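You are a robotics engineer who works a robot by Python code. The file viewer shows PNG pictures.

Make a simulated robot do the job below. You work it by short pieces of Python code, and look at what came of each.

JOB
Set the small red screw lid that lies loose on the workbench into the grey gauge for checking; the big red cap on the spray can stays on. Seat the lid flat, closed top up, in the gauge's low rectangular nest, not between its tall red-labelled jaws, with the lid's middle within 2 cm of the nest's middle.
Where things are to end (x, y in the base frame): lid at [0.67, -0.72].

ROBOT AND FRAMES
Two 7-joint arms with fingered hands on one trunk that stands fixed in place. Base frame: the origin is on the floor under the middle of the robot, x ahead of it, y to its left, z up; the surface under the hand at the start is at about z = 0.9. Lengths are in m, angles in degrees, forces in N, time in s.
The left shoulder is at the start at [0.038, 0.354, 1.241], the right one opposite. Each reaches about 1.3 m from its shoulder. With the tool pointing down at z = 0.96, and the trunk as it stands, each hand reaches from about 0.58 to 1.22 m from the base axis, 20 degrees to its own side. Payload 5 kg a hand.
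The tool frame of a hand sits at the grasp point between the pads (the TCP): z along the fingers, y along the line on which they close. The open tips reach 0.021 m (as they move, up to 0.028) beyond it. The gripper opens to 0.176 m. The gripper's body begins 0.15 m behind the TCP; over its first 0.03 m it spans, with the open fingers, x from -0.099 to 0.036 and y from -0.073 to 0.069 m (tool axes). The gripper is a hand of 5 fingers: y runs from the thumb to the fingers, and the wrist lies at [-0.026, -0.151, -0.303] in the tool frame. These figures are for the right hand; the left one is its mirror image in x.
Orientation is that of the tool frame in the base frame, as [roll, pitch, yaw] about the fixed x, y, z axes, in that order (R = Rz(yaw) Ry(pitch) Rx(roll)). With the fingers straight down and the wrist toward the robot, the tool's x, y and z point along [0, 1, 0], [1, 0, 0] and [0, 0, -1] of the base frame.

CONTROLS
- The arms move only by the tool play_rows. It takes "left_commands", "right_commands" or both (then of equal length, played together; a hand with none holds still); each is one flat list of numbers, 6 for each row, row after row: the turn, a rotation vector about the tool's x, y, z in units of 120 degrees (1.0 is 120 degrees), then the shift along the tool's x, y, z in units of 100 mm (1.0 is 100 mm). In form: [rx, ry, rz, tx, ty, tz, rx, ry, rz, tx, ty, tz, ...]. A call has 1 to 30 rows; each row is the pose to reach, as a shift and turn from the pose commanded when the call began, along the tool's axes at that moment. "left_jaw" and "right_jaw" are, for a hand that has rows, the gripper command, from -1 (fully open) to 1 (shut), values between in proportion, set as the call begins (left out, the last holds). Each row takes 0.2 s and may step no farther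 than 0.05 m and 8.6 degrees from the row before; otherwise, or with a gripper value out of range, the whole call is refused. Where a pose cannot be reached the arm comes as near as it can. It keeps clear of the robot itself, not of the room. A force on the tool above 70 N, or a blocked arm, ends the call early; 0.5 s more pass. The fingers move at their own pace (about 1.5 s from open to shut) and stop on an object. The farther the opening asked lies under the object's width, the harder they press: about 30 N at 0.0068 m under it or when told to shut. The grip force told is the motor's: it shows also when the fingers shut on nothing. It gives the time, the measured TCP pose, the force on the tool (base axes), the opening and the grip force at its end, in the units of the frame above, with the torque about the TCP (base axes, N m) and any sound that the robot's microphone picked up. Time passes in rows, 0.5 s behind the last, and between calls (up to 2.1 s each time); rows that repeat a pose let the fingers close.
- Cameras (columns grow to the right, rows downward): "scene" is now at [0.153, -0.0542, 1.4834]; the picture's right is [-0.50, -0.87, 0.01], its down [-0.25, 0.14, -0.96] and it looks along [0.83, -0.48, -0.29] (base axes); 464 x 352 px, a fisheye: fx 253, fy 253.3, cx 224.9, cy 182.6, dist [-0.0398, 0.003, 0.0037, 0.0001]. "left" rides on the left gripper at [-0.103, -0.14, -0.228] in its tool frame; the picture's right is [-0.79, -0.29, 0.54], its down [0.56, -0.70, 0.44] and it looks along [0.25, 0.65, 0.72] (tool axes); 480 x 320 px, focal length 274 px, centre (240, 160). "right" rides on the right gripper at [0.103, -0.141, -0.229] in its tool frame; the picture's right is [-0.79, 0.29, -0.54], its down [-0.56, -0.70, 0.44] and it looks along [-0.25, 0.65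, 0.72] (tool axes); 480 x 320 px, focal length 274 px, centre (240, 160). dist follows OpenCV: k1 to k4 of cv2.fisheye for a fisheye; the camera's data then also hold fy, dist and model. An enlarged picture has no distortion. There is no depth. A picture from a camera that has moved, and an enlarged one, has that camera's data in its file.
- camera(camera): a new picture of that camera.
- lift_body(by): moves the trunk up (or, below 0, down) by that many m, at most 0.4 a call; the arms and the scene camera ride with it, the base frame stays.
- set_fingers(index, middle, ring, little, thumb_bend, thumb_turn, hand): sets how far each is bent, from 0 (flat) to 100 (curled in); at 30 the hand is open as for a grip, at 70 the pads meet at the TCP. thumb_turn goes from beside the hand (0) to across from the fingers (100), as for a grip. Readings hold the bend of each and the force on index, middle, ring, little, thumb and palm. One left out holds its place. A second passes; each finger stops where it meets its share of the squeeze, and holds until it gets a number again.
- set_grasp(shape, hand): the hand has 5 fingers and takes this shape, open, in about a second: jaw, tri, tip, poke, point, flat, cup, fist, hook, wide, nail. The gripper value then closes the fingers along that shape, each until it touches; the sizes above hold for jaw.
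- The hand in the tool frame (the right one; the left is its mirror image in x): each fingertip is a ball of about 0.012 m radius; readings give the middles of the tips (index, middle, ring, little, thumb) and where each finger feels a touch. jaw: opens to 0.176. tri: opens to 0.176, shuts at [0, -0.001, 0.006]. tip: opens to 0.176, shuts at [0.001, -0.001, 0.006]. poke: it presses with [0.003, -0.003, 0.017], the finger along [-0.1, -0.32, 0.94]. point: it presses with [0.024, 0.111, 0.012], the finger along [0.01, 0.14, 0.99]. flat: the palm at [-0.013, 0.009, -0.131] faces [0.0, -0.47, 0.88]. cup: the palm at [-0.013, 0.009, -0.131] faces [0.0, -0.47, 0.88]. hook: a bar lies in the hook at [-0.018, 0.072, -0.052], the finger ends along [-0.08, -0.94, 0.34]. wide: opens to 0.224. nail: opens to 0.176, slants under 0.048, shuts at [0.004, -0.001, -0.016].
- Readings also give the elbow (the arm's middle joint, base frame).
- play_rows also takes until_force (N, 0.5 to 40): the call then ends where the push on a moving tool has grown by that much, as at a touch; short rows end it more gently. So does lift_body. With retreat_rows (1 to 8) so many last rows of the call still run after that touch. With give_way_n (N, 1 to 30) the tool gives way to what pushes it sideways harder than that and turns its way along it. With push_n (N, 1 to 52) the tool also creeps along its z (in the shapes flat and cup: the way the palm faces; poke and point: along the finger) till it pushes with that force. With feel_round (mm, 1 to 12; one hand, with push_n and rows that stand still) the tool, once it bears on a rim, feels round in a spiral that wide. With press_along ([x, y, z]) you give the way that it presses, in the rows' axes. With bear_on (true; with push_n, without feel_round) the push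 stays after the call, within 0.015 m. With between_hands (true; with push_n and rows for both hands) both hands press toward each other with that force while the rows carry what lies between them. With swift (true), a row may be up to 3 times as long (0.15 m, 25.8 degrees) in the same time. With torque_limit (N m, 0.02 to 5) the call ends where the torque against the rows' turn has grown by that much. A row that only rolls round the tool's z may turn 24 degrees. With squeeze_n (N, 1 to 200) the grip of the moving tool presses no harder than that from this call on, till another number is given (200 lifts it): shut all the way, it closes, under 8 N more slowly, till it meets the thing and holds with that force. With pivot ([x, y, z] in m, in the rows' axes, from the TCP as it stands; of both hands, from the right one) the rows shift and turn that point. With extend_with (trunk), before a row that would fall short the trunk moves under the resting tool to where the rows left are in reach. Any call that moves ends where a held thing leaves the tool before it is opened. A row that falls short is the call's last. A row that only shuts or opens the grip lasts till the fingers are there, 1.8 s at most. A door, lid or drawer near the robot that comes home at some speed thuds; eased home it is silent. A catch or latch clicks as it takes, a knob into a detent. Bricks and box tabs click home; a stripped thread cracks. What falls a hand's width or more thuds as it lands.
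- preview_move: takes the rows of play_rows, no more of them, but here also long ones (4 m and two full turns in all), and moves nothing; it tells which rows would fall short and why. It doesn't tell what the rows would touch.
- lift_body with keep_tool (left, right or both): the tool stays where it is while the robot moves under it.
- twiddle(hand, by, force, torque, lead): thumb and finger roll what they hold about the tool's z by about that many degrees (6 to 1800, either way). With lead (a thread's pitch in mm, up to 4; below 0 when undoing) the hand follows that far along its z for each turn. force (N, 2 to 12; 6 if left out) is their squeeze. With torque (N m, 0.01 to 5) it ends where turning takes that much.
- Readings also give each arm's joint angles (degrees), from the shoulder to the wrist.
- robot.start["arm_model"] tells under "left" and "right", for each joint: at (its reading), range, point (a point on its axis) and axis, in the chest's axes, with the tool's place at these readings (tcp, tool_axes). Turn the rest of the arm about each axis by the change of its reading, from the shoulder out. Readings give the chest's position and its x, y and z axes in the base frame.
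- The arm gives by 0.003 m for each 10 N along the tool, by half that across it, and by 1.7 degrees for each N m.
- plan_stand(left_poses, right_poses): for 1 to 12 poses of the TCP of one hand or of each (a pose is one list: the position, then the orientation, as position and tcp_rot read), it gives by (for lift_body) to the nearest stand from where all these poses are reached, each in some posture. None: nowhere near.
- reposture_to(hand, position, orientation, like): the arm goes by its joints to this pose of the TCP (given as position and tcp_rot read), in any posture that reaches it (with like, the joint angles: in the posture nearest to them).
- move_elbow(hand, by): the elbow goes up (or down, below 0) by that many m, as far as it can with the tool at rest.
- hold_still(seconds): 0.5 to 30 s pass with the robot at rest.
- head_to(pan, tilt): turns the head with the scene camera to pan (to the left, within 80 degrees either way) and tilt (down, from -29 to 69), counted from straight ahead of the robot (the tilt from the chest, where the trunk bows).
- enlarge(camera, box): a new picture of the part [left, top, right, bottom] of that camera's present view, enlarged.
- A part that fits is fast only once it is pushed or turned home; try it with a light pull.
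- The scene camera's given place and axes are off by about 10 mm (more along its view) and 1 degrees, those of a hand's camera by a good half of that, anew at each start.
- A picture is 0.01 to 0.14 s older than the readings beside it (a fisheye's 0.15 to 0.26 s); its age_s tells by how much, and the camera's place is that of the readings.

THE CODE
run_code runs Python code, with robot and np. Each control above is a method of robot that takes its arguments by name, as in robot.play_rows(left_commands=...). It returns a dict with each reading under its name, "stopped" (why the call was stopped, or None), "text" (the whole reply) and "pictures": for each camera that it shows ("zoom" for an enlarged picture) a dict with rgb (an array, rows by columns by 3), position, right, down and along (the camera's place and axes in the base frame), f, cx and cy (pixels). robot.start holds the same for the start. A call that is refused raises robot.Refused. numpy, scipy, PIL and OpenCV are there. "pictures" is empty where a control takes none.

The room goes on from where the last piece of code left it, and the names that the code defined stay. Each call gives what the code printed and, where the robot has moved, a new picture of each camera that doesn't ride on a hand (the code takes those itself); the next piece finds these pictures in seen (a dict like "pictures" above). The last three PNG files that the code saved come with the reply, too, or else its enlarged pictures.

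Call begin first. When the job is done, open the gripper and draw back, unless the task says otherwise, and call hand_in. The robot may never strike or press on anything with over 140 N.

Request:
begin()

```text
The code runs in /workdir/runs/start0.
time_s: 0.0
left_position: [0.759, -0.0849, 1.1411]
left_tcp_rot: [179.9, 0.0, 90.1]
left_wrist_force: [0.3, -0.1, 0.6]
left_wrist_torque: [0.01, 0.01, 0.01]
left_finger_gap: 0.1755
left_grasp_force: 0.1
left_shape: jaw
left_bend: [30.0, 30.0, 30.0, 30.0, 30.0, 97.0]
left_finger forces: [0.0, 0.0, 0.1, 0.1, 0.0, 0.0]
left_fingertips: [[-0.0106, 0.1004, 0.0064], [0.0197, 0.0994, 0.0068], [0.0475, 0.1002, -0.0003], [0.075, 0.0983, -0.0318], [-0.0003, -0.1006, 0.0041]]
left_joint angles: [86.3, -0.4, -55.4, 92.0, 39.3, -115.3, 65.4]
left_elbow: [0.5366, 0.3233, 1.1967]
right_position: [0.5975, -0.6952, 1.1237]
right_tcp_rot: [180.0, -0.2, 89.6]
right_wrist_force: [0.7, 0.2, -0.5]
right_wrist_torque: [-0.02, -0.01, 0.03]
right_finger_gap: 0.1754
right_grasp_force: 0.1
right_shape: jaw
right_bend: [30.0, 30.0, 30.0, 30.0, 30.0, 97.0]
right_finger forces: [0.0, 0.1, 0.0, 0.0, 0.0, 0.1]
right_fingertips: [[0.0106, 0.1, 0.0052], [-0.019, 0.0996, 0.0071], [-0.0486, 0.1006, -0.0001], [-0.0753, 0.0984, -0.0317], [-0.0005, -0.1015, 0.0043]]
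right_joint angles: [33.6, 113.7, -21.4, 116.6, 100.5, -53.6, 20.7]
right_elbow: [-0.0241, -0.8158, 1.4201]
trunk travel left (down, up): [-0.4, 0.401]
chest position: [0.0349, 0.0005, 1.2426]
chest axes: [[0.9964, 0.0, -0.0844], [0.0, 1.0, 0.0001], [0.0844, -0.0001, 0.9964]]
head pan, tilt: [-30.0, 15.9]
at 0 s; pictures: scene
```

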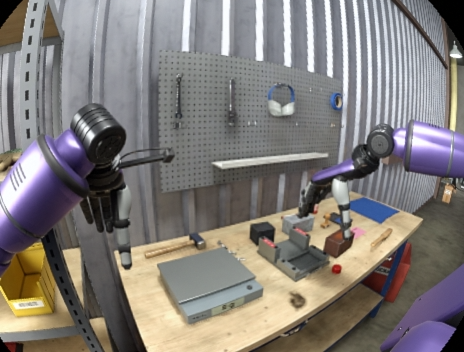

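```python
from PIL import Image
import cv2
def save(p,name,s=1):
    im=Image.fromarray(p['rgb'].astype(np.uint8))
    if s!=1: im=im.resize((int(im.width*s),int(im.height*s)),Image.LANCZOS)
    im.save(name)
def info(p):
    return {k:(np.round(v,4).tolist() if not isinstance(v,str) else v) for k,v in p.items() if k!='rgb'}
r=robot.enlarge(camera='scene',box=[240,180,400,310]); z0=r['pictures']['zoom']; save(z0,'a.png'); print(info(z0))
r=robot.camera(camera='right'); p0=r['pictures']['right']; save(p0,'b.png',2); print(info(p0))
r=robot.camera(camera='left'); pl=r['pictures']['left']; save(pl,'c.png',2); print(info(pl))
print(robot.start.keys()); print(robot.start['arm_model'])
```

```text
{'position': [0.153, -0.0542, 1.4834], 'right': [-0.5006, -0.8657, 0.0071], 'down': [-0.2511, 0.1373, -0.9582], 'along': [0.8285, -0.4814, -0.2861], 'f': 505.6, 'cx': -30.5, 'cy': 55.5, 'age_s': 0.185}
{'position': [0.4573, -0.5909, 1.3526], 'right': [0.2818, -0.7948, 0.5375], 'down': [-0.7056, -0.5513, -0.4452], 'along': [0.6502, -0.2537, -0.7162], 'f': 274.4, 'cx': 240.0, 'cy': 160.0, 'age_s': 0.026}
{'position': [0.6198, -0.1897, 1.3678], 'right': [-0.2874, -0.7909, -0.5403], 'down': [-0.7039, 0.5569, -0.441], 'along': [0.6497, 0.2536, -0.7167], 'f': 274.4, 'cx': 240.0, 'cy': 160.0, 'age_s': 0.019}
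dict_keys(['stopped', 'text', 'time_s', 'left_position', 'left_tcp_rot', 'left_wrist_force', 'left_wrist_torque', 'left_finger_gap', 'left_grasp_force', 'left_shape', 'left_bend', 'left_finger forces', 'left_fingertips', 'left_joint angles', 'left_elbow', 'right_position', 'right_tcp_rot', 'right_wrist_force', 'right_wrist_torque', 'right_finger_gap', 'right_grasp_force', 'right_shape', 'right_bend', 'right_finger forces', 'right_fingertips', 'right_joint angles', 'right_elbow', 'trunk travel left (down, up)', 'chest position', 'chest axes', 'head pan, tilt', 'pictures', 'arm_model'])
{'left': {'at': [86.26, -0.36, -55.41, 92.04, 39.35, -115.28, 65.44], 'range': [[-66.0, 170.0], [-23.0, 147.0], [-147.0, 147.0], [2.0, 144.0], [-164.0, 164.0], [-115.0, 115.0], [-172.0, 172.0]], 'point': [[0.0022, 0.2685, -0.0006], [0.0022, 0.3542, -0.0006], [0.1518, 0.3533, -0.0082], [0.5016, 0.3209, -0.0052], [0.5366, 0.1983, 0.0776], [0.5329, -0.0594, 0.2558], [0.5702, -0.0594, 0.2153]], 'axis': [[0.0, -1.0, 0.0001], [0.0509, 0.0001, 0.9987], [-0.9987, 0.0062, 0.0509], [-0.0455, -0.5678, -0.8219], [0.0118, 0.8224, -0.5688], [-0.6685, -0.4165, -0.6161], [-0.6775, -0.0008, 0.7356]], 'slides': [False, False, False, False, False, False, False], 'tcp': [0.7127, -0.0854, -0.0306], 'tool_axes': [[-0.0013, 1.0, -0.0001], [0.9951, 0.0013, 0.0984], [0.0984, 0.0001, -0.9951]]}, 'right': {'at': [33.6, 113.66, -21.44, 116.57, 100.49, -53.61, 20.71], 'range': [[-66.0, 170.0], [-23.0, 147.0], [-147.0, 147.0], [2.0, 144.0], [-164.0, 164.0], [-115.0, 115.0], [-172.0, 172.0]], 'point': [[0.0022, -0.2683, -0.0006], [0.0022, -0.354, -0.0006], [-0.0317, -0.4912, 0.049], [-0.0758, -0.8166, 0.1739], [0.0736, -0.8081, 0.2], [0.3737, -0.7208, 0.2237], [0.4109, -0.7209, 0.1832]], 'axis': [[0.0, -1.0, 0.0001], [-0.825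, 0.0, -0.5652], [-0.2268, -0.9159, 0.3311], [-0.1804, 0.3736, 0.9099], [0.9575, 0.2785, 0.0754], [0.2543, -0.938, 0.2355], [0.6778, -0.0008, -0.7353]], 'slides': [False, False, False, False, False, False, False], 'tcp': [0.5537, -0.6944, -0.0625], 'tool_axes': [[0.0061, 1.0, 0.0045], [0.9951, -0.0065, 0.0988], [0.0988, 0.0039, -0.9951]]}}
at 0 s; pictures: a.png, b.png, c.png
```

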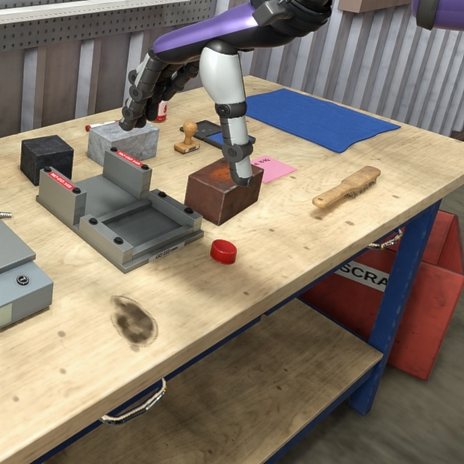

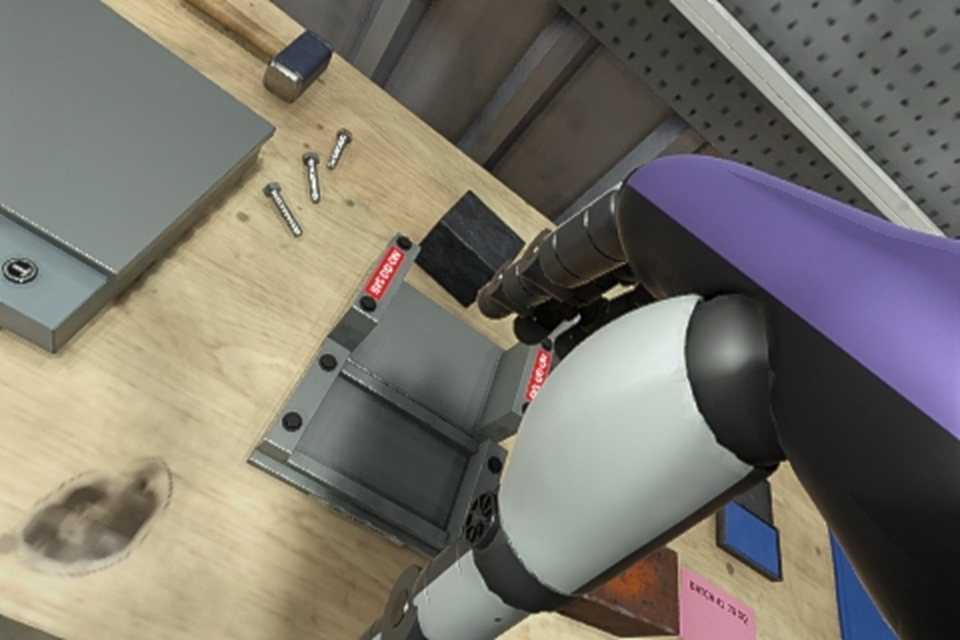

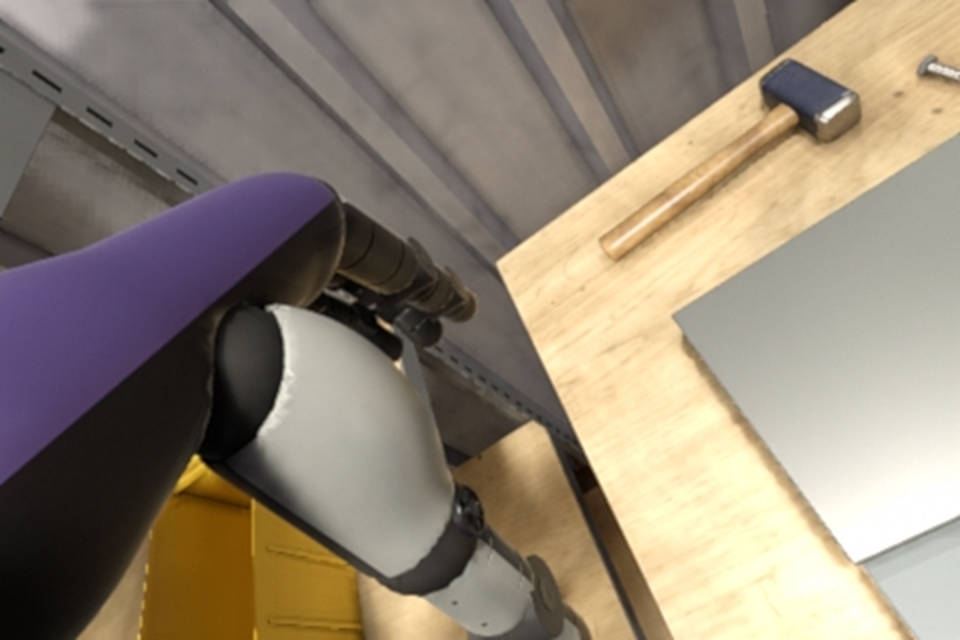

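```python
def ray(p,u,v):
    d=np.array(p['along'])+np.array(p['right'])*(u-p['cx'])/p['f']+np.array(p['down'])*(v-p['cy'])/p['f']
    return np.array(p['position']),d/np.linalg.norm(d)
def onz(p,u,v,z):
    o,d=ray(p,u,v); return o+d*(z-o[2])/d[2]
def proj(p,X):
    d=np.array(X)-np.array(p['position']); w=d@np.array(p['along'])
    return np.array([p['cx']+p['f']*(d@np.array(p['right']))/w,p['cy']+p['f']*(d@np.array(p['down']))/w])
print('lid',onz(z0,224,247,0.915),'nest',onz(z0,140,225,0.91), onz(p0,190,228,0.91))
r=robot.enlarge(camera='scene',box=[322,254,352,284]); z1=r['pictures']['zoom']; save(z1,'a.png',2); print(info(z1))
r=robot.enlarge(camera='scene',box=[255,215,355,295]); z2=r['pictures']['zoom']; save(z2,'b.png',2); print(info(z2))
```

```text
lid [ 0.57694145 -0.81607765  0.915     ] nest [ 0.6985027  -0.74358768  0.91      ] [ 0.66029248 -0.70843344  0.91      ]
{'position': [0.153, -0.0542, 1.4834], 'right': [-0.5006, -0.8657, 0.0071], 'down': [-0.2511, 0.1373, -0.9582], 'along': [0.8285, -0.4814, -0.2861], 'f': 1730.9, 'cx': -649.4, 'cy': -447.7, 'age_s': 0.185}
{'position': [0.153, -0.0542, 1.4834], 'right': [-0.5006, -0.8657, 0.0071], 'down': [-0.2511, 0.1373, -0.9582], 'along': [0.8285, -0.4814, -0.2861], 'f': 916.3, 'cx': -110.6, 'cy': -75.4, 'age_s': 0.185}
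at 0 s; pictures: a.png, b.png
```

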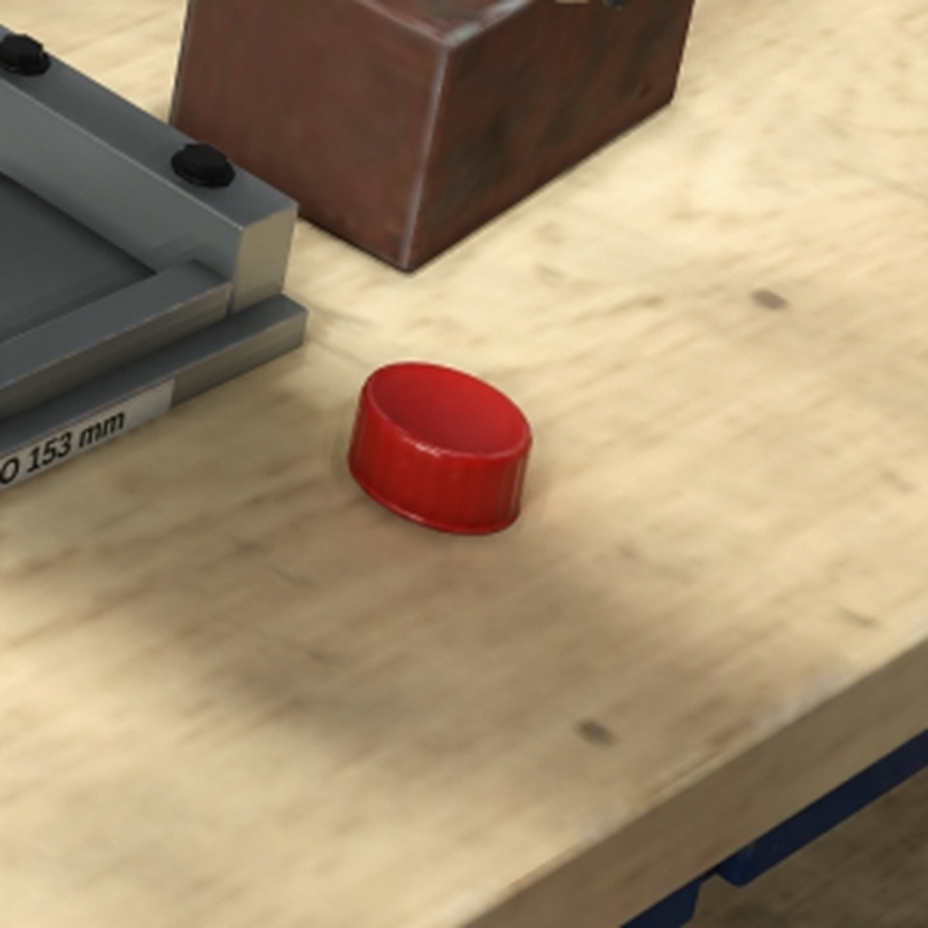

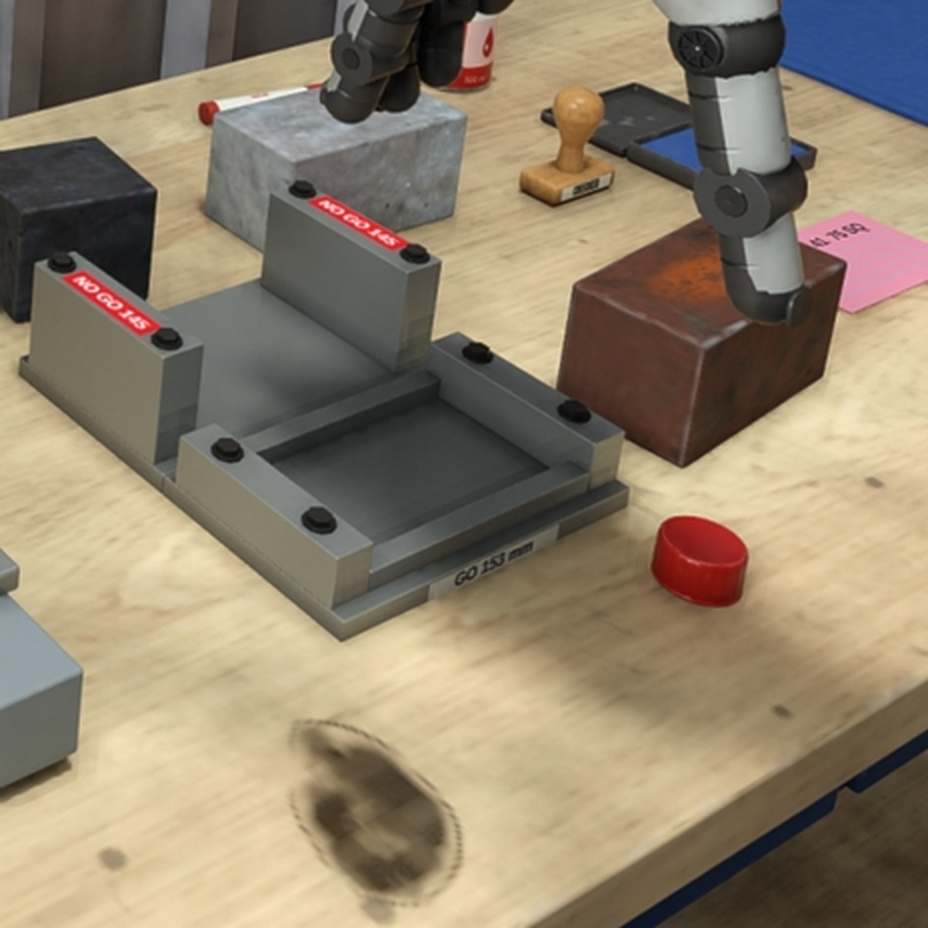

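```python
from scipy.spatial.transform import Rotation as Rot
last=robot.start
def Rm(e): return Rot.from_euler('xyz',e,degrees=True).as_matrix()
cmd={'p':np.array(last['right_position']),'R':Rm(last['right_tcp_rot'])}
def show(r):
    print('stopped',r['stopped'],'t',r['time_s'])
    for k in ['position','tcp_rot','wrist_force','wrist_torque','finger_gap','grasp_force','finger forces','joint angles','elbow']:
        print(' ',k,r.get('right_'+k))
def mkrows(p,R=None,step=0.03,astep=6,n=None,hold=0):
    p0_=np.array(last['right_position']); R0=Rm(last['right_tcp_rot'])
    if R is None: R=R0
    dp=R0.T@(np.array(p)-p0_); rv=Rot.from_matrix(R0.T@R).as_rotvec(degrees=True)
    if n is None: n=max(1,int(np.ceil(max(np.linalg.norm(dp)/step,np.linalg.norm(rv)/astep))))
    rows=[np.r_[rv*i/n/120,dp*i/n/0.1] for i in range(1,n+1)]
    rows+= [rows[-1]]*hold
    return np.concatenate(rows).tolist()
def go(p,R=None,step=0.03,astep=6,n=None,hold=0,quiet=False,**kw):
    global last
    r=robot.play_rows(right_commands=mkrows(p,R,step,astep,n,hold),**kw); last=r
    if not quiet: show(r)
    return r
Rd=Rm([180,0,90])
print(robot.preview_move(right_commands=mkrows([0.54,-0.88,1.10],Rd))['text'])
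```

```text
every row is in reach
right fingertips at the last pose, as now bent (base frame): [[0.638, -0.869, 1.094], [0.638, -0.899, 1.093], [0.639, -0.928, 1.1], [0.636, -0.955, 1.132], [0.437, -0.88, 1.096]]
at 0 s; pictures: scene
```

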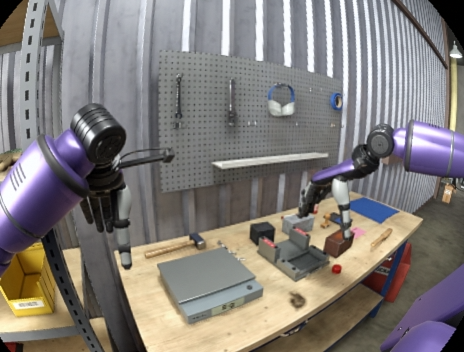

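```python
go([0.54,-0.88,1.10],Rd)
r=robot.camera(camera='right'); p1=r['pictures']['right']; save(p1,'b.png',2); print(info(p1))
```

```text
stopped None t 2.6
  position [0.5382, -0.879, 1.1001]
  tcp_rot [179.9, 0.0, 89.6]
  wrist_force [0.4, 0.6, -0.1]
  wrist_torque [0.03, 0.0, 0.0]
  finger_gap 0.1755
  grasp_force 0.1
  finger forces [0.0, 0.0, 0.0, 0.0, 0.0, 0.0]
  joint angles [49.1, 116.6, -44.9, 101.8, 114.4, -51.8, -9.1]
  elbow [-0.0869, -0.8121, 1.4023]
{'position': [0.3959, -0.7762, 1.3283], 'right': [0.2826, -0.7933, 0.5393], 'down': [-0.7038, -0.5535, -0.4454], 'along': [0.6517, -0.2537, -0.7148], 'f': 274.4, 'cx': 240.0, 'cy': 160.0, 'age_s': 0.035}
at 3 s; pictures: scene, b.png
```

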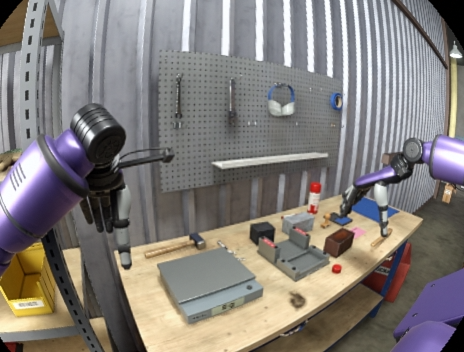

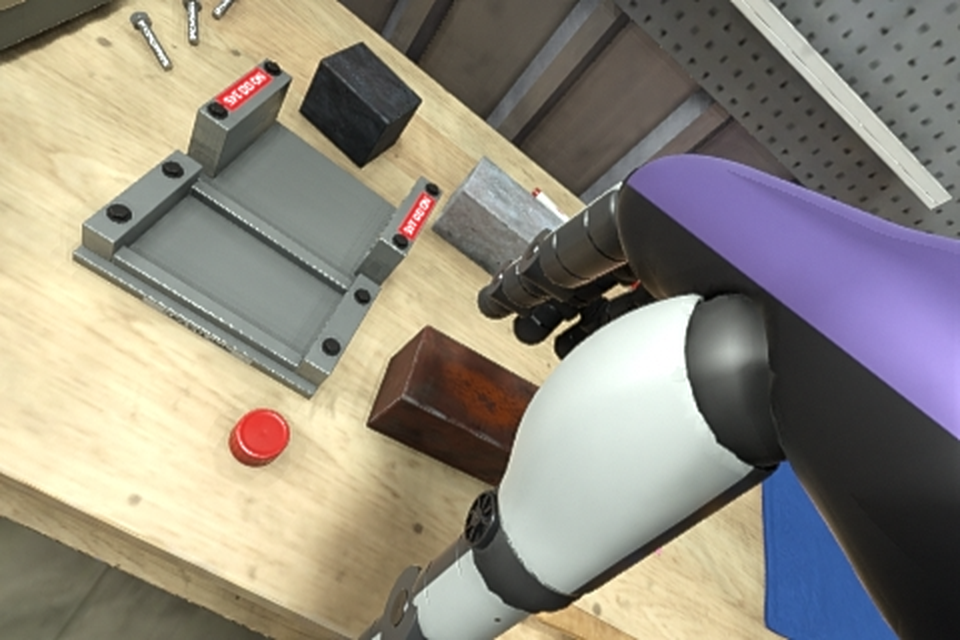

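```python
r=robot.enlarge(camera='right',box=[100,195,160,240]); z3=r['pictures']['zoom']; save(z3,'a.png',2); print(info(z3), z3['rgb'].shape)
r=robot.enlarge(camera='right',box=[25,60,225,210]); z4=r['pictures']['zoom']; save(z4,'b.png',2); print(info(z4), z4['rgb'].shape)
def tri(obs):
    A=np.zeros((3,3));b=np.zeros(3);L=[]
    for p,u,v in obs:
        o,d=ray(p,u,v); M=np.eye(3)-np.outer(d,d); A+=M;b+=M@o;L.append((o,M))
    X=np.linalg.solve(A,b); return np.round(X,4),[round(float(np.linalg.norm(M@(X-o))),4) for o,M in L]
for nm,a,b,c in [('nearL',(291,421),(119,212),(319,517)),('farL',(327,361),(172,169),(228,447)),('farR',(494,464),(362,296),(478,350)),('jawLn',(367,303),(216,110),(167,336)),('jawLf',(404,242),(272,67),(62,260)),('corner',(248,461),(73,257),(342,640))]:
    print(nm,tri([(p0,a[0]/2,a[1]/2),(p1,b[0]/2,b[1]/2)]),tri([(z2,c[0]/2,c[1]/2),(p1,b[0]/2,b[1]/2)]))
print('lid',tri([(z1,448/2,408/2),(p1,263/2,433/2)]))
```

```text
{'position': [0.3959, -0.7762, 1.3283], 'right': [0.2826, -0.7933, 0.5393], 'down': [-0.7038, -0.5535, -0.4454], 'along': [0.6517, -0.2537, -0.7148], 'f': 1951.1, 'cx': 1022.2, 'cy': -248.9, 'age_s': 0.035} (320, 480, 3)
{'position': [0.3959, -0.7762, 1.3283], 'right': [0.2826, -0.7933, 0.5393], 'down': [-0.7038, -0.5535, -0.4454], 'along': [0.6517, -0.2537, -0.7148], 'f': 585.3, 'cx': 485.3, 'cy': 213.3, 'age_s': 0.035} (320, 480, 3)
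nearL (array([ 0.6369, -0.6255,  0.9361]), [0.0003, 0.0003]) (array([ 0.6377, -0.628 ,  0.9508]), [0.0083, 0.0083])
farL (array([ 0.6984, -0.6249,  0.9344]), [0.0002, 0.0002]) (array([ 0.6965, -0.6278,  0.9511]), [0.009, 0.009])
farR (array([ 0.6987, -0.8049,  0.9335]), [0.0002, 0.0002]) (array([ 0.6949, -0.8025,  0.9522]), [0.0087, 0.0087])
jawLn (array([ 0.7454, -0.6251,  0.9707]), [0.0002, 0.0002]) (array([ 0.7438, -0.6275,  0.9855]), [0.0095, 0.0095])
jawLf (array([ 0.8303, -0.6251,  0.9714]), [0.0001, 0.0001]) (array([ 0.8278, -0.6275,  0.9861]), [0.0097, 0.0097])
corner (array([ 0.6065, -0.6162,  0.9006]), [0.0003, 0.0003]) (array([ 0.609 , -0.6172,  0.9108]), [0.0072, 0.0072])
lid (array([ 0.5571, -0.7955,  0.932 ]), [0.0074, 0.0074])
at 3 s; pictures: a.png, b.png
```

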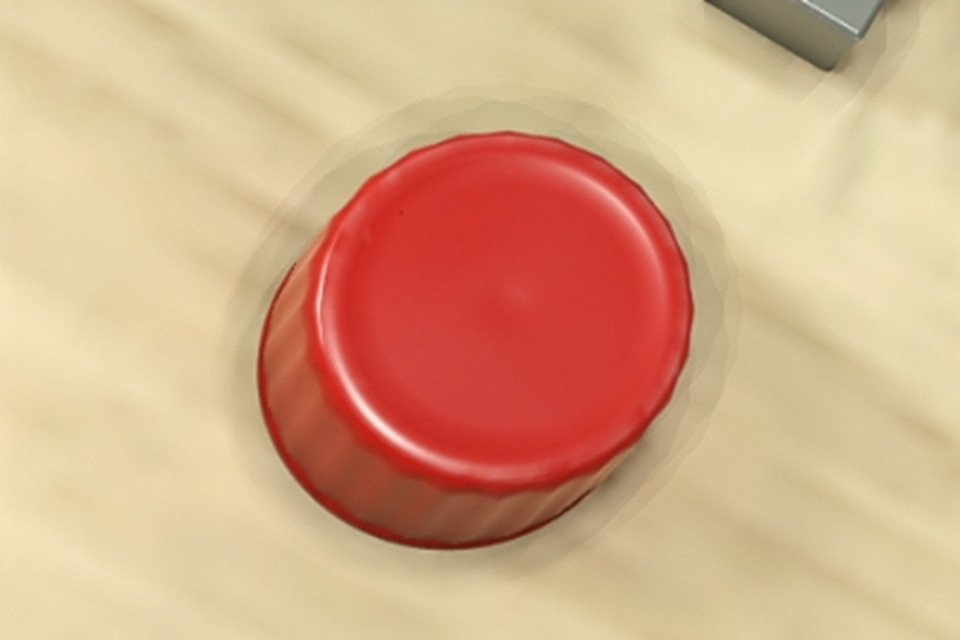

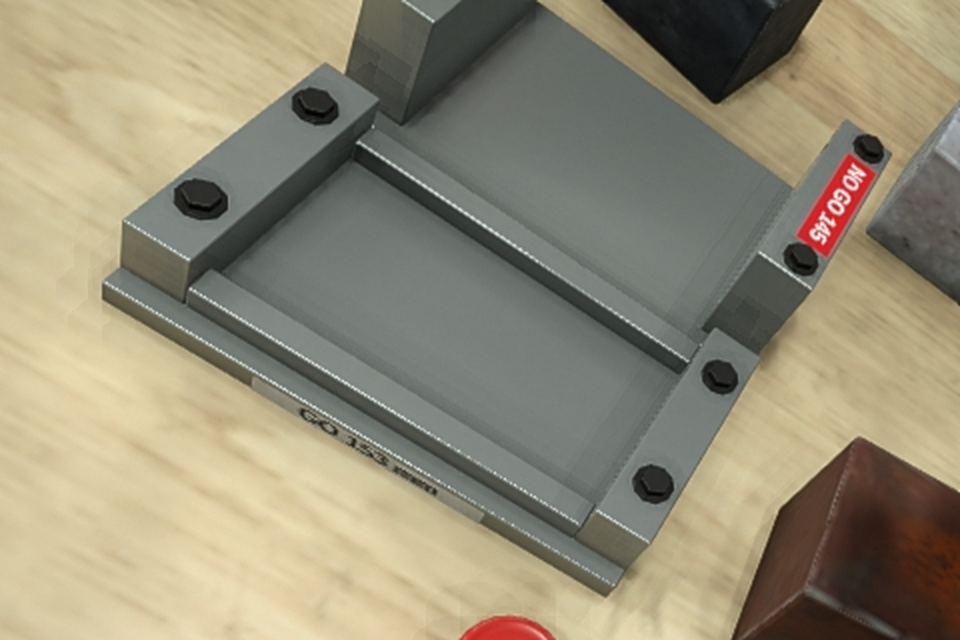

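```python
go([0.60,-0.89,1.04],Rd)
r=robot.camera(camera='right'); p2=r['pictures']['right']; save(p2,'b.png',2); print(info(p2))
X=onz(z3,505/2,312/2,0.918); print(X); u,v=proj(p2,X); print(u,v)
r=robot.enlarge(camera='right',box=[int(u-36),int(v-24),int(u+36),int(v+24)]); z5=r['pictures']['zoom']; save(z5,'a.png',2); print(info(z5))
```

```text
stopped None t 4.5
  position [0.6015, -0.89, 1.0377]
  tcp_rot [-179.7, -0.2, 90.4]
  wrist_force [-0.2, 0.4, 0.0]
  wrist_torque [0.02, 0.05, -0.02]
  finger_gap 0.176
  grasp_force 0.0
  finger forces [0.0, 0.1, 0.0, 0.0, 0.0, 0.1]
  joint angles [43.2, 107.7, -41.5, 96.1, 108.5, -50.3, -7.9]
  elbow [-0.0227, -0.8348, 1.3607]
{'position': [0.4601, -0.7886, 1.2659], 'right': [0.2933, -0.7913, 0.5365], 'down': [-0.7002, -0.5599, -0.4429], 'along': [0.6509, -0.2457, -0.7183], 'f': 274.4, 'cx': 240.0, 'cy': 160.0, 'age_s': 0.047}
[ 0.5544556 -0.7985703  0.918    ]
107.86958675580891 241.8571825242779
{'position': [0.4601, -0.7886, 1.2659], 'right': [0.2933, -0.7913, 0.5365], 'down': [-0.7002, -0.5599, -0.4429], 'along': [0.6509, -0.2457, -0.7183], 'f': 1829.1, 'cx': 1126.7, 'cy': -380.0, 'age_s': 0.047}
at 4 s; pictures: scene, b.png, a.png
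```

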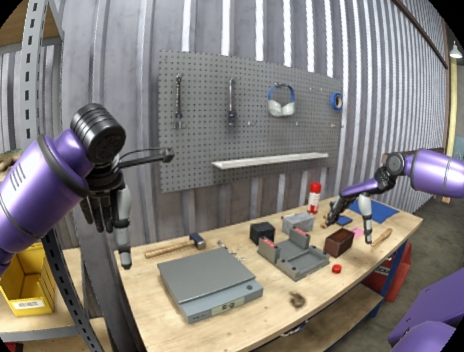

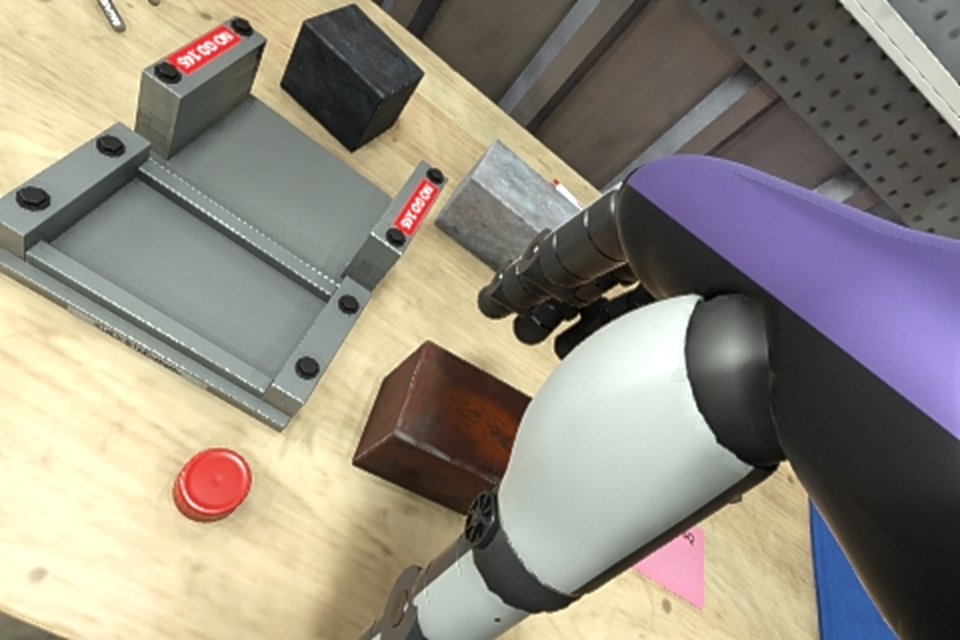

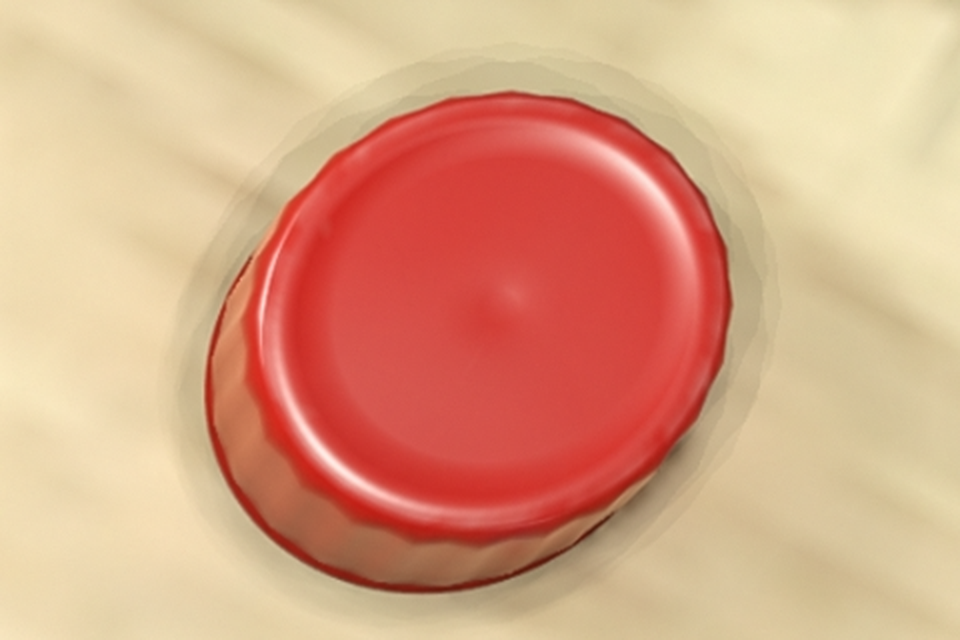

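```python
X,e=tri([(z3,507/2,303/2),(z5,497/2,305/2)]); print(X,e)
def circ(p,pts,z):
    P=np.array([onz(p,u/2,v/2,z)[:2] for u,v in pts]); A=np.c_[2*P,np.ones(len(P))]; s=np.linalg.lstsq(A,(P**2).sum(1),rcond=None)[0]
    rr=np.sqrt(s[2]+s[0]**2+s[1]**2); return s[:2].round(4),round(2*rr,4)
for z in [0.915,0.92]:
    print('top',z,circ(z5,[(512,91),(668,152),(732,305),(698,418),(580,520),(440,542),(300,460),(245,325),(280,218),(375,127)],z),circ(z3,[(510,131),(640,182),(693,315),(668,402),(555,487),(450,487),(340,410),(308,300),(368,178)],z))
for z in [0.895,0.898,0.9,0.903]:
    print('bot',z,circ(z5,[(250,258),(215,325),(205,390),(230,490),(310,567),(420,593),(520,575),(610,520)],z),circ(z3,[(293,266),(266,320),(258,375),(280,455),(350,523),(450,549),(540,528),(590,494)],z))
print('gauge corner R',tri([(p1,309/2,398/2),(p2,282/2,431/2)]))
print('block corner',tri([(p1,366/2,426/2),(p2,352/2,464/2)]),'top',tri([(p1,428/2,325/2),(p2,428/2,341/2)]),tri([(p1,403/2,402/2),(p2,395/2,435/2)]))
print('nest floor',tri([(z4,357/2,160/2),(p2,140/2,176/2)]),tri([(z4,683/2,375/2),(p2,328/2,301/2)]))
print('rail top',tri([(z4,357/2,142/2),(p2,139/2,166/2)]),tri([(z4,690/2,361/2),(p2,333/2,294/2)]),tri([(z4,210/2,269/2),(p2,42/2,239/2)]),tri([(z4,594/2,503/2),(p2,276/2,375/2)]))
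for pt in [(357,160),(683,375),(222,272),(590,497)]: print(onz(z4,pt[0]/2,pt[1]/2,0.909))
```

```text
[ 0.5588 -0.7983  0.9095] [0.0004, 0.0004]
top 0.915 (array([ 0.557 , -0.7981]), np.float64(0.0385)) (array([ 0.5561, -0.7986]), np.float64(0.0386))
top 0.92 (array([ 0.5557, -0.798 ]), np.float64(0.038)) (array([ 0.5541, -0.7983]), np.float64(0.0381))
bot 0.895 (array([ 0.5569, -0.7981]), np.float64(0.0398)) (array([ 0.556 , -0.7986]), np.float64(0.0398))
bot 0.898 (array([ 0.5561, -0.798 ]), np.float64(0.0395)) (array([ 0.5549, -0.7984]), np.float64(0.0395))
bot 0.9 (array([ 0.5556, -0.7979]), np.float64(0.0393)) (array([ 0.5542, -0.7983]), np.float64(0.0393))
bot 0.903 (array([ 0.5548, -0.7979]), np.float64(0.039)) (array([ 0.5531, -0.7982]), np.float64(0.0391))
gauge corner R (array([ 0.6159, -0.8168,  0.8793]), [0.0002, 0.0002])
block corner (array([ 0.621 , -0.8726,  0.8787]), [0.0, 0.0]) top (array([ 0.7025, -0.867 ,  0.9465]), [0.0003, 0.0003]) (array([ 0.6415, -0.8845,  0.9127]), [0.0009, 0.0009])
nest floor (array([ 0.7025, -0.6431,  0.9166]), [0.0014, 0.0014]) (array([ 0.7085, -0.7926,  0.908 ]), [0.0014, 0.0014])
rail top (array([ 0.7034, -0.641 ,  0.9248]), [0.0011, 0.0011]) (array([ 0.7223, -0.7925,  0.9005]), [0.001, 0.001]) (array([ 0.6277, -0.6376,  0.9158]), [0.0009, 0.0009]) (array([ 0.6548, -0.7927,  0.8679]), [0.001, 0.001])
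[ 0.70654661 -0.64134534  0.909     ]
[ 0.70659759 -0.79362676  0.909     ]
[ 0.63215162 -0.63932543  0.909     ]
[ 0.63254172 -0.78948875  0.909     ]
at 4 s; pictures: none, as the robot has not moved
```

```python
go([0.556,-0.80,1.08],Rd,quiet=True)
for yaw in [0,20,45]:
    for P in [[0.556,-0.798,1.05],[0.556,-0.798,0.918],[0.668,-0.716,0.928]]:
        t=robot.preview_move(right_commands=mkrows(P,Rm([180,0,yaw])))['text']; print(yaw,P,t.split('\n')[0])
r=robot.set_grasp(shape='tri',hand='right'); last=r; print(r['right_fingertips'],r['right_finger_gap'],r['right_bend'])
for j in [0.0,0.3,0.55]:
    r=go(last['right_position'],hold=4,right_jaw=j,quiet=True); print(j,r['right_fingertips'],r['right_finger_gap'],r['right_bend'])
```

```text
0 [0.556, -0.798, 1.05] every row is in reach
0 [0.556, -0.798, 0.918] every row is in reach
0 [0.668, -0.716, 0.928] every row is in reach
20 [0.556, -0.798, 1.05] every row is in reach
20 [0.556, -0.798, 0.918] every row is in reach
20 [0.668, -0.716, 0.928] every row is in reach
45 [0.556, -0.798, 1.05] every row is in reach
45 [0.556, -0.798, 0.918] every row is in reach
45 [0.668, -0.716, 0.928] every row is in reach
[[0.0149, 0.0993, 0.0059], [-0.0145, 0.1002, 0.0072], [-0.0446, -0.0124, -0.093], [-0.064, -0.0156, -0.1006], [-0.0005, -0.1015, 0.0043]] 0.1741 [31.0, 30.0, 94.0, 93.0, 31.0, 97.0]
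0.0 [[0.0148, 0.0569, 0.0064], [-0.0154, 0.0562, 0.0069], [-0.043, -0.013, -0.0968], [-0.0638, -0.0152, -0.1078], [-0.0002, -0.0566, 0.0044]] 0.0874 [50.0, 50.0, 95.0, 96.0, 50.0, 100.0]
0.3 [[0.0145, 0.0431, 0.0069], [-0.0156, 0.043, 0.0069], [-0.0425, -0.012, -0.0974], [-0.0624, -0.0138, -0.1089], [0.0006, -0.0456, 0.0052]] 0.0619 [56.0, 56.0, 95.0, 96.0, 56.0, 100.0]
0.55 [[0.0149, 0.0316, 0.007], [-0.0164, 0.0326, 0.0064], [-0.043, -0.0128, -0.0966], [-0.0643, -0.0143, -0.1072], [0.0003, -0.0338, 0.0047]] 0.039 [61.0, 61.0, 95.0, 96.0, 61.0, 100.0]
at 14 s; pictures: scene
```

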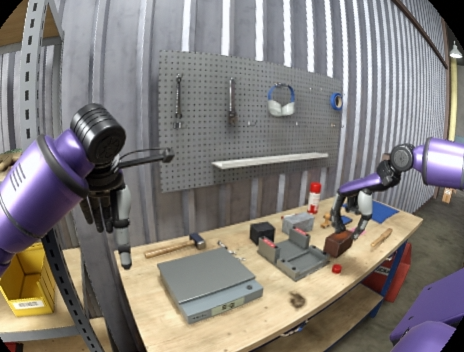

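```python
R0_=Rm([180,0,0])
go([0.556,-0.798,1.06],R0_,right_jaw=0.25,astep=5)
go([0.556,-0.798,1.0],R0_,step=0.015)
r=robot.camera(camera='right'); p3=r['pictures']['right']; save(p3,'b.png',2); print(info(p3))
print(proj(p3,[0.556,-0.798,0.918])*2)
r=robot.enlarge(camera='scene',box=[290,200,390,300]); save(r['pictures']['zoom'],'a.png',2)
```

```text
stopped None t 18.0
  position [0.5571, -0.7969, 1.0612]
  tcp_rot [-179.6, 0.2, 0.0]
  wrist_force [-0.6, -0.5, -0.3]
  wrist_torque [0.06, -0.05, 0.02]
  finger_gap 0.064
  grasp_force 0.1
  finger forces [0.0, 0.0, 0.1, 0.1, 0.0, 0.0]
  joint angles [0.3, 127.2, -5.8, 115.8, 86.3, -81.6, 118.5]
  elbow [0.093, -0.755, 1.5373]
stopped None t 20.0
  position [0.5561, -0.7981, 1.0009]
  tcp_rot [179.9, -0.4, 0.2]
  wrist_force [0.5, 0.4, -0.8]
  wrist_torque [0.02, 0.05, -0.03]
  finger_gap 0.064
  grasp_force 0.0
  finger forces [0.0, 0.1, 0.1, 0.0, 0.1, 0.0]
  joint angles [-3.8, 125.1, -7.5, 117.9, 80.9, -78.1, 124.1]
  elbow [0.1126, -0.764, 1.5185]
{'position': [0.6565, -0.6576, 1.2294], 'right': [-0.7941, -0.2878, 0.5354], 'down': [-0.5555, 0.7012, -0.4469], 'along': [-0.2469, -0.6523, -0.7167], 'f': 274.4, 'cx': 240.0, 'cy': 160.0, 'age_s': 0.048}
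[404.83480323 476.02749241]
at 20 s; pictures: scene, b.png, a.png
```

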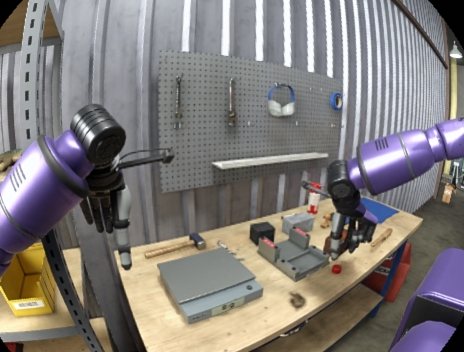

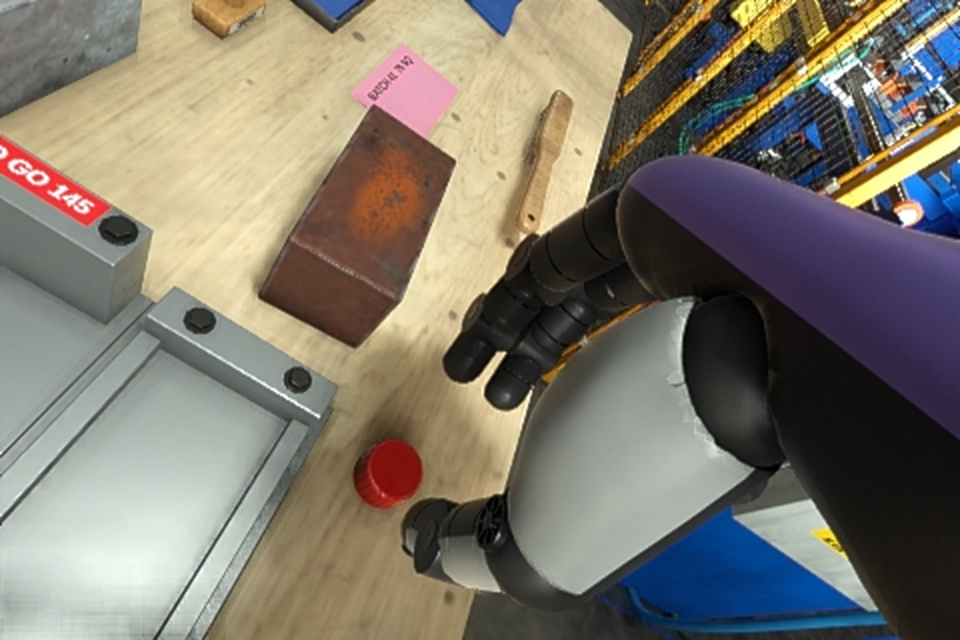

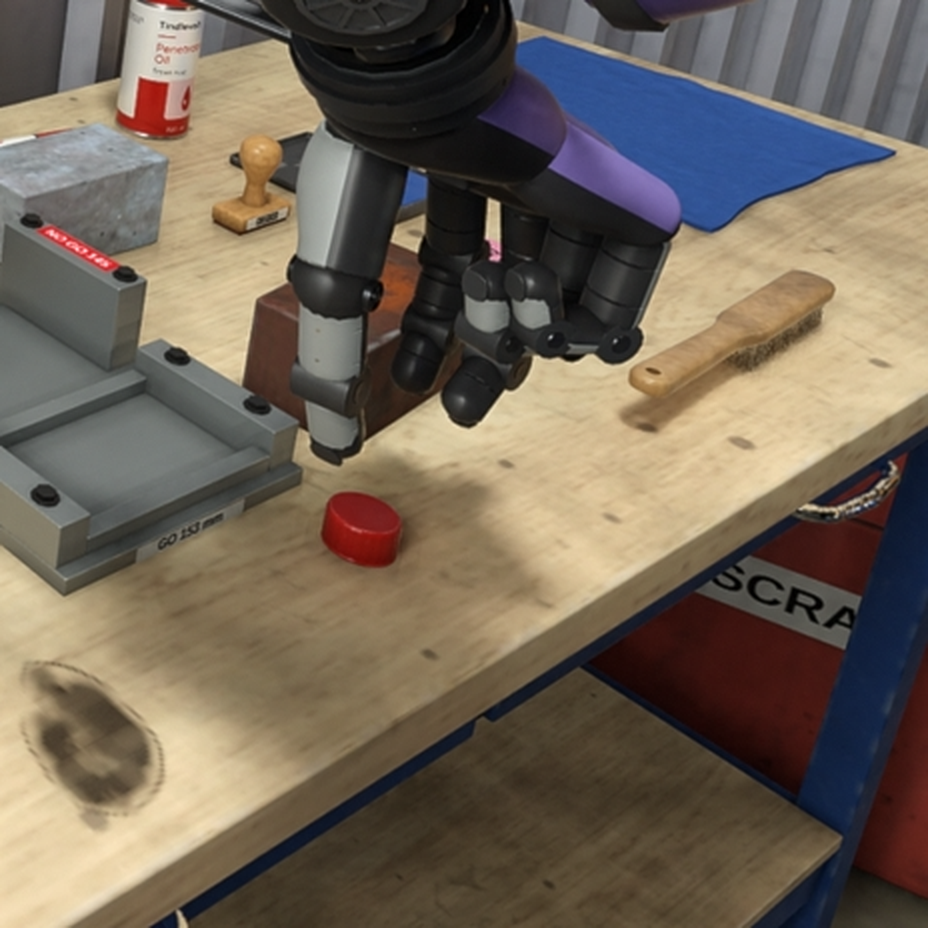

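```python
r=robot.enlarge(camera='right',box=[160,211,232,259]); z6=r['pictures']['zoom']; save(z6,'a.png',2)
from scipy.optimize import least_squares
obs={'farR':[(p0,494,464),(p1,362,296),(p2,347,304),(p3,199,320)],
'nearR':[(p1,330,347),(p2,307,367),(p3,297,379)],
'jawRn':[(p1,401,241),(p2,395,236),(p3,117,229)],
'nearL':[(p0,291,421),(p1,119,212),(p2,32,197)],
'farL':[(p0,327,361),(p1,172,169),(p2,109,145)],
'jawLn':[(p0,367,303),(p1,216,110),(p2,166,72)],
'jawLf':[(p0,404,242),(p1,272,67),(p2,240,26)],
'lid':[(z3,507,303),(z5,497,305),(p3,395,469)],
'block':[(p1,366,426),(p2,352,464),(p3,358,348)]}
def corr(p,c):
    M=np.array([p['right'],p['down'],p['along']]).T
    q=dict(p); M2=M@Rot.from_rotvec(c[:3]).as_matrix(); q['position']=np.array(p['position'])+M@c[3:6]
    q['right'],q['down'],q['along']=M2.T; return q
def fit(obs):
    names=list(obs)
    x0=np.r_[np.zeros(6),np.concatenate([tri([(p,u/2,v/2) for p,u,v in obs[n]])[0] for n in names])]
    def res(x):
        o=[x[:3]/np.radians(0.6),x[3:6]/0.005]
        for i,n in enumerate(names):
            for p,u,v in obs[n]:
                o.append((proj(corr(p,x[:6]),x[6+3*i:9+3*i])-np.array([u,v])/2)*274/p['f']/0.7)
        return np.concatenate(o)
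    s=least_squares(res,x0); print('rms',np.sqrt(np.mean(s.fun**2)),np.degrees(s.x[:3]).round(2),s.x[3:6].round(4))
    for i,n in enumerate(names): print(n,s.x[6+3*i:9+3*i].round(4))
    return s.x[:6]
C=fit(obs)
print(last['right_fingertips'])
Rc=Rm(last['right_tcp_rot'])
for i in [0,1,4]:
    X=np.array(last['right_position'])+Rc@np.array(last['right_fingertips'][i]); print(proj(p3,X)*2,proj(corr(p3,C),X)*2)
```

```text
rms 0.3343596716577903 [ 0.44 -0.1   0.14] [0.0045 0.0046 0.0004]
farR [ 0.6997 -0.8079  0.9349]
nearR [ 0.6391 -0.8085  0.9343]
jawRn [ 0.7488 -0.8082  0.9704]
nearL [ 0.6369 -0.629   0.9388]
farL [ 0.6976 -0.6282  0.938 ]
jawLn [ 0.7448 -0.6285  0.9742]
jawLf [ 0.8286 -0.6282  0.9754]
lid [ 0.5582 -0.8018  0.9135]
block [ 0.6142 -0.8726  0.8968]
[[0.0155, 0.0454, 0.0065], [-0.0164, 0.0458, 0.0072], [-0.043, -0.0128, -0.0966], [-0.0643, -0.0143, -0.1072], [0.0004, -0.0467, 0.0049]]
[471.21210835 358.29868598] [464.21328139 354.55418966]
[514.38993071 387.77505877] [507.77926729 384.23526688]
[439.92054941 524.10469451] [431.33202657 519.42247611]
at 20 s; pictures: a.png
```

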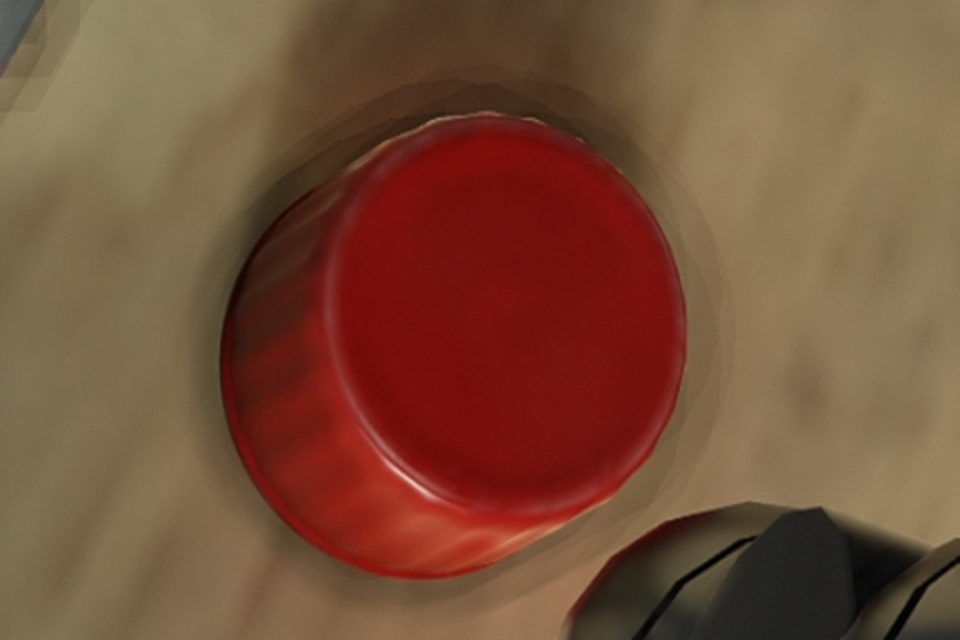

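```python
go([0.558,-0.802,0.945],R0_,step=0.01,hold=1)
r=robot.camera(camera='right'); p4=r['pictures']['right']; save(p4,'b.png',2)
print(proj(corr(p4,C),[0.558,-0.802,0.916])*2)
r=robot.enlarge(camera='right',box=[160,160,310,280]); z7=r['pictures']['zoom']; save(z7,'c.png',2)
r=robot.enlarge(camera='scene',box=[310,240,370,290]); save(r['pictures']['zoom'],'a.png',2)
```

```text
stopped None t 21.7
  position [0.5567, -0.8028, 0.9452]
  tcp_rot [180.0, 0.2, 0.0]
  wrist_force [-0.4, 0.5, -0.1]
  wrist_torque [-0.01, -0.04, 0.01]
  finger_gap 0.064
  grasp_force 0.0
  finger forces [0.1, 0.1, 0.0, 0.0, 0.0, 0.0]
  joint angles [-9.8, 123.5, -7.1, 117.4, 77.2, -75.5, 127.7]
  elbow [0.1377, -0.772, 1.4979]
[438.65907112 447.08943764]
at 22 s; pictures: scene, b.png, c.png, a.png
```

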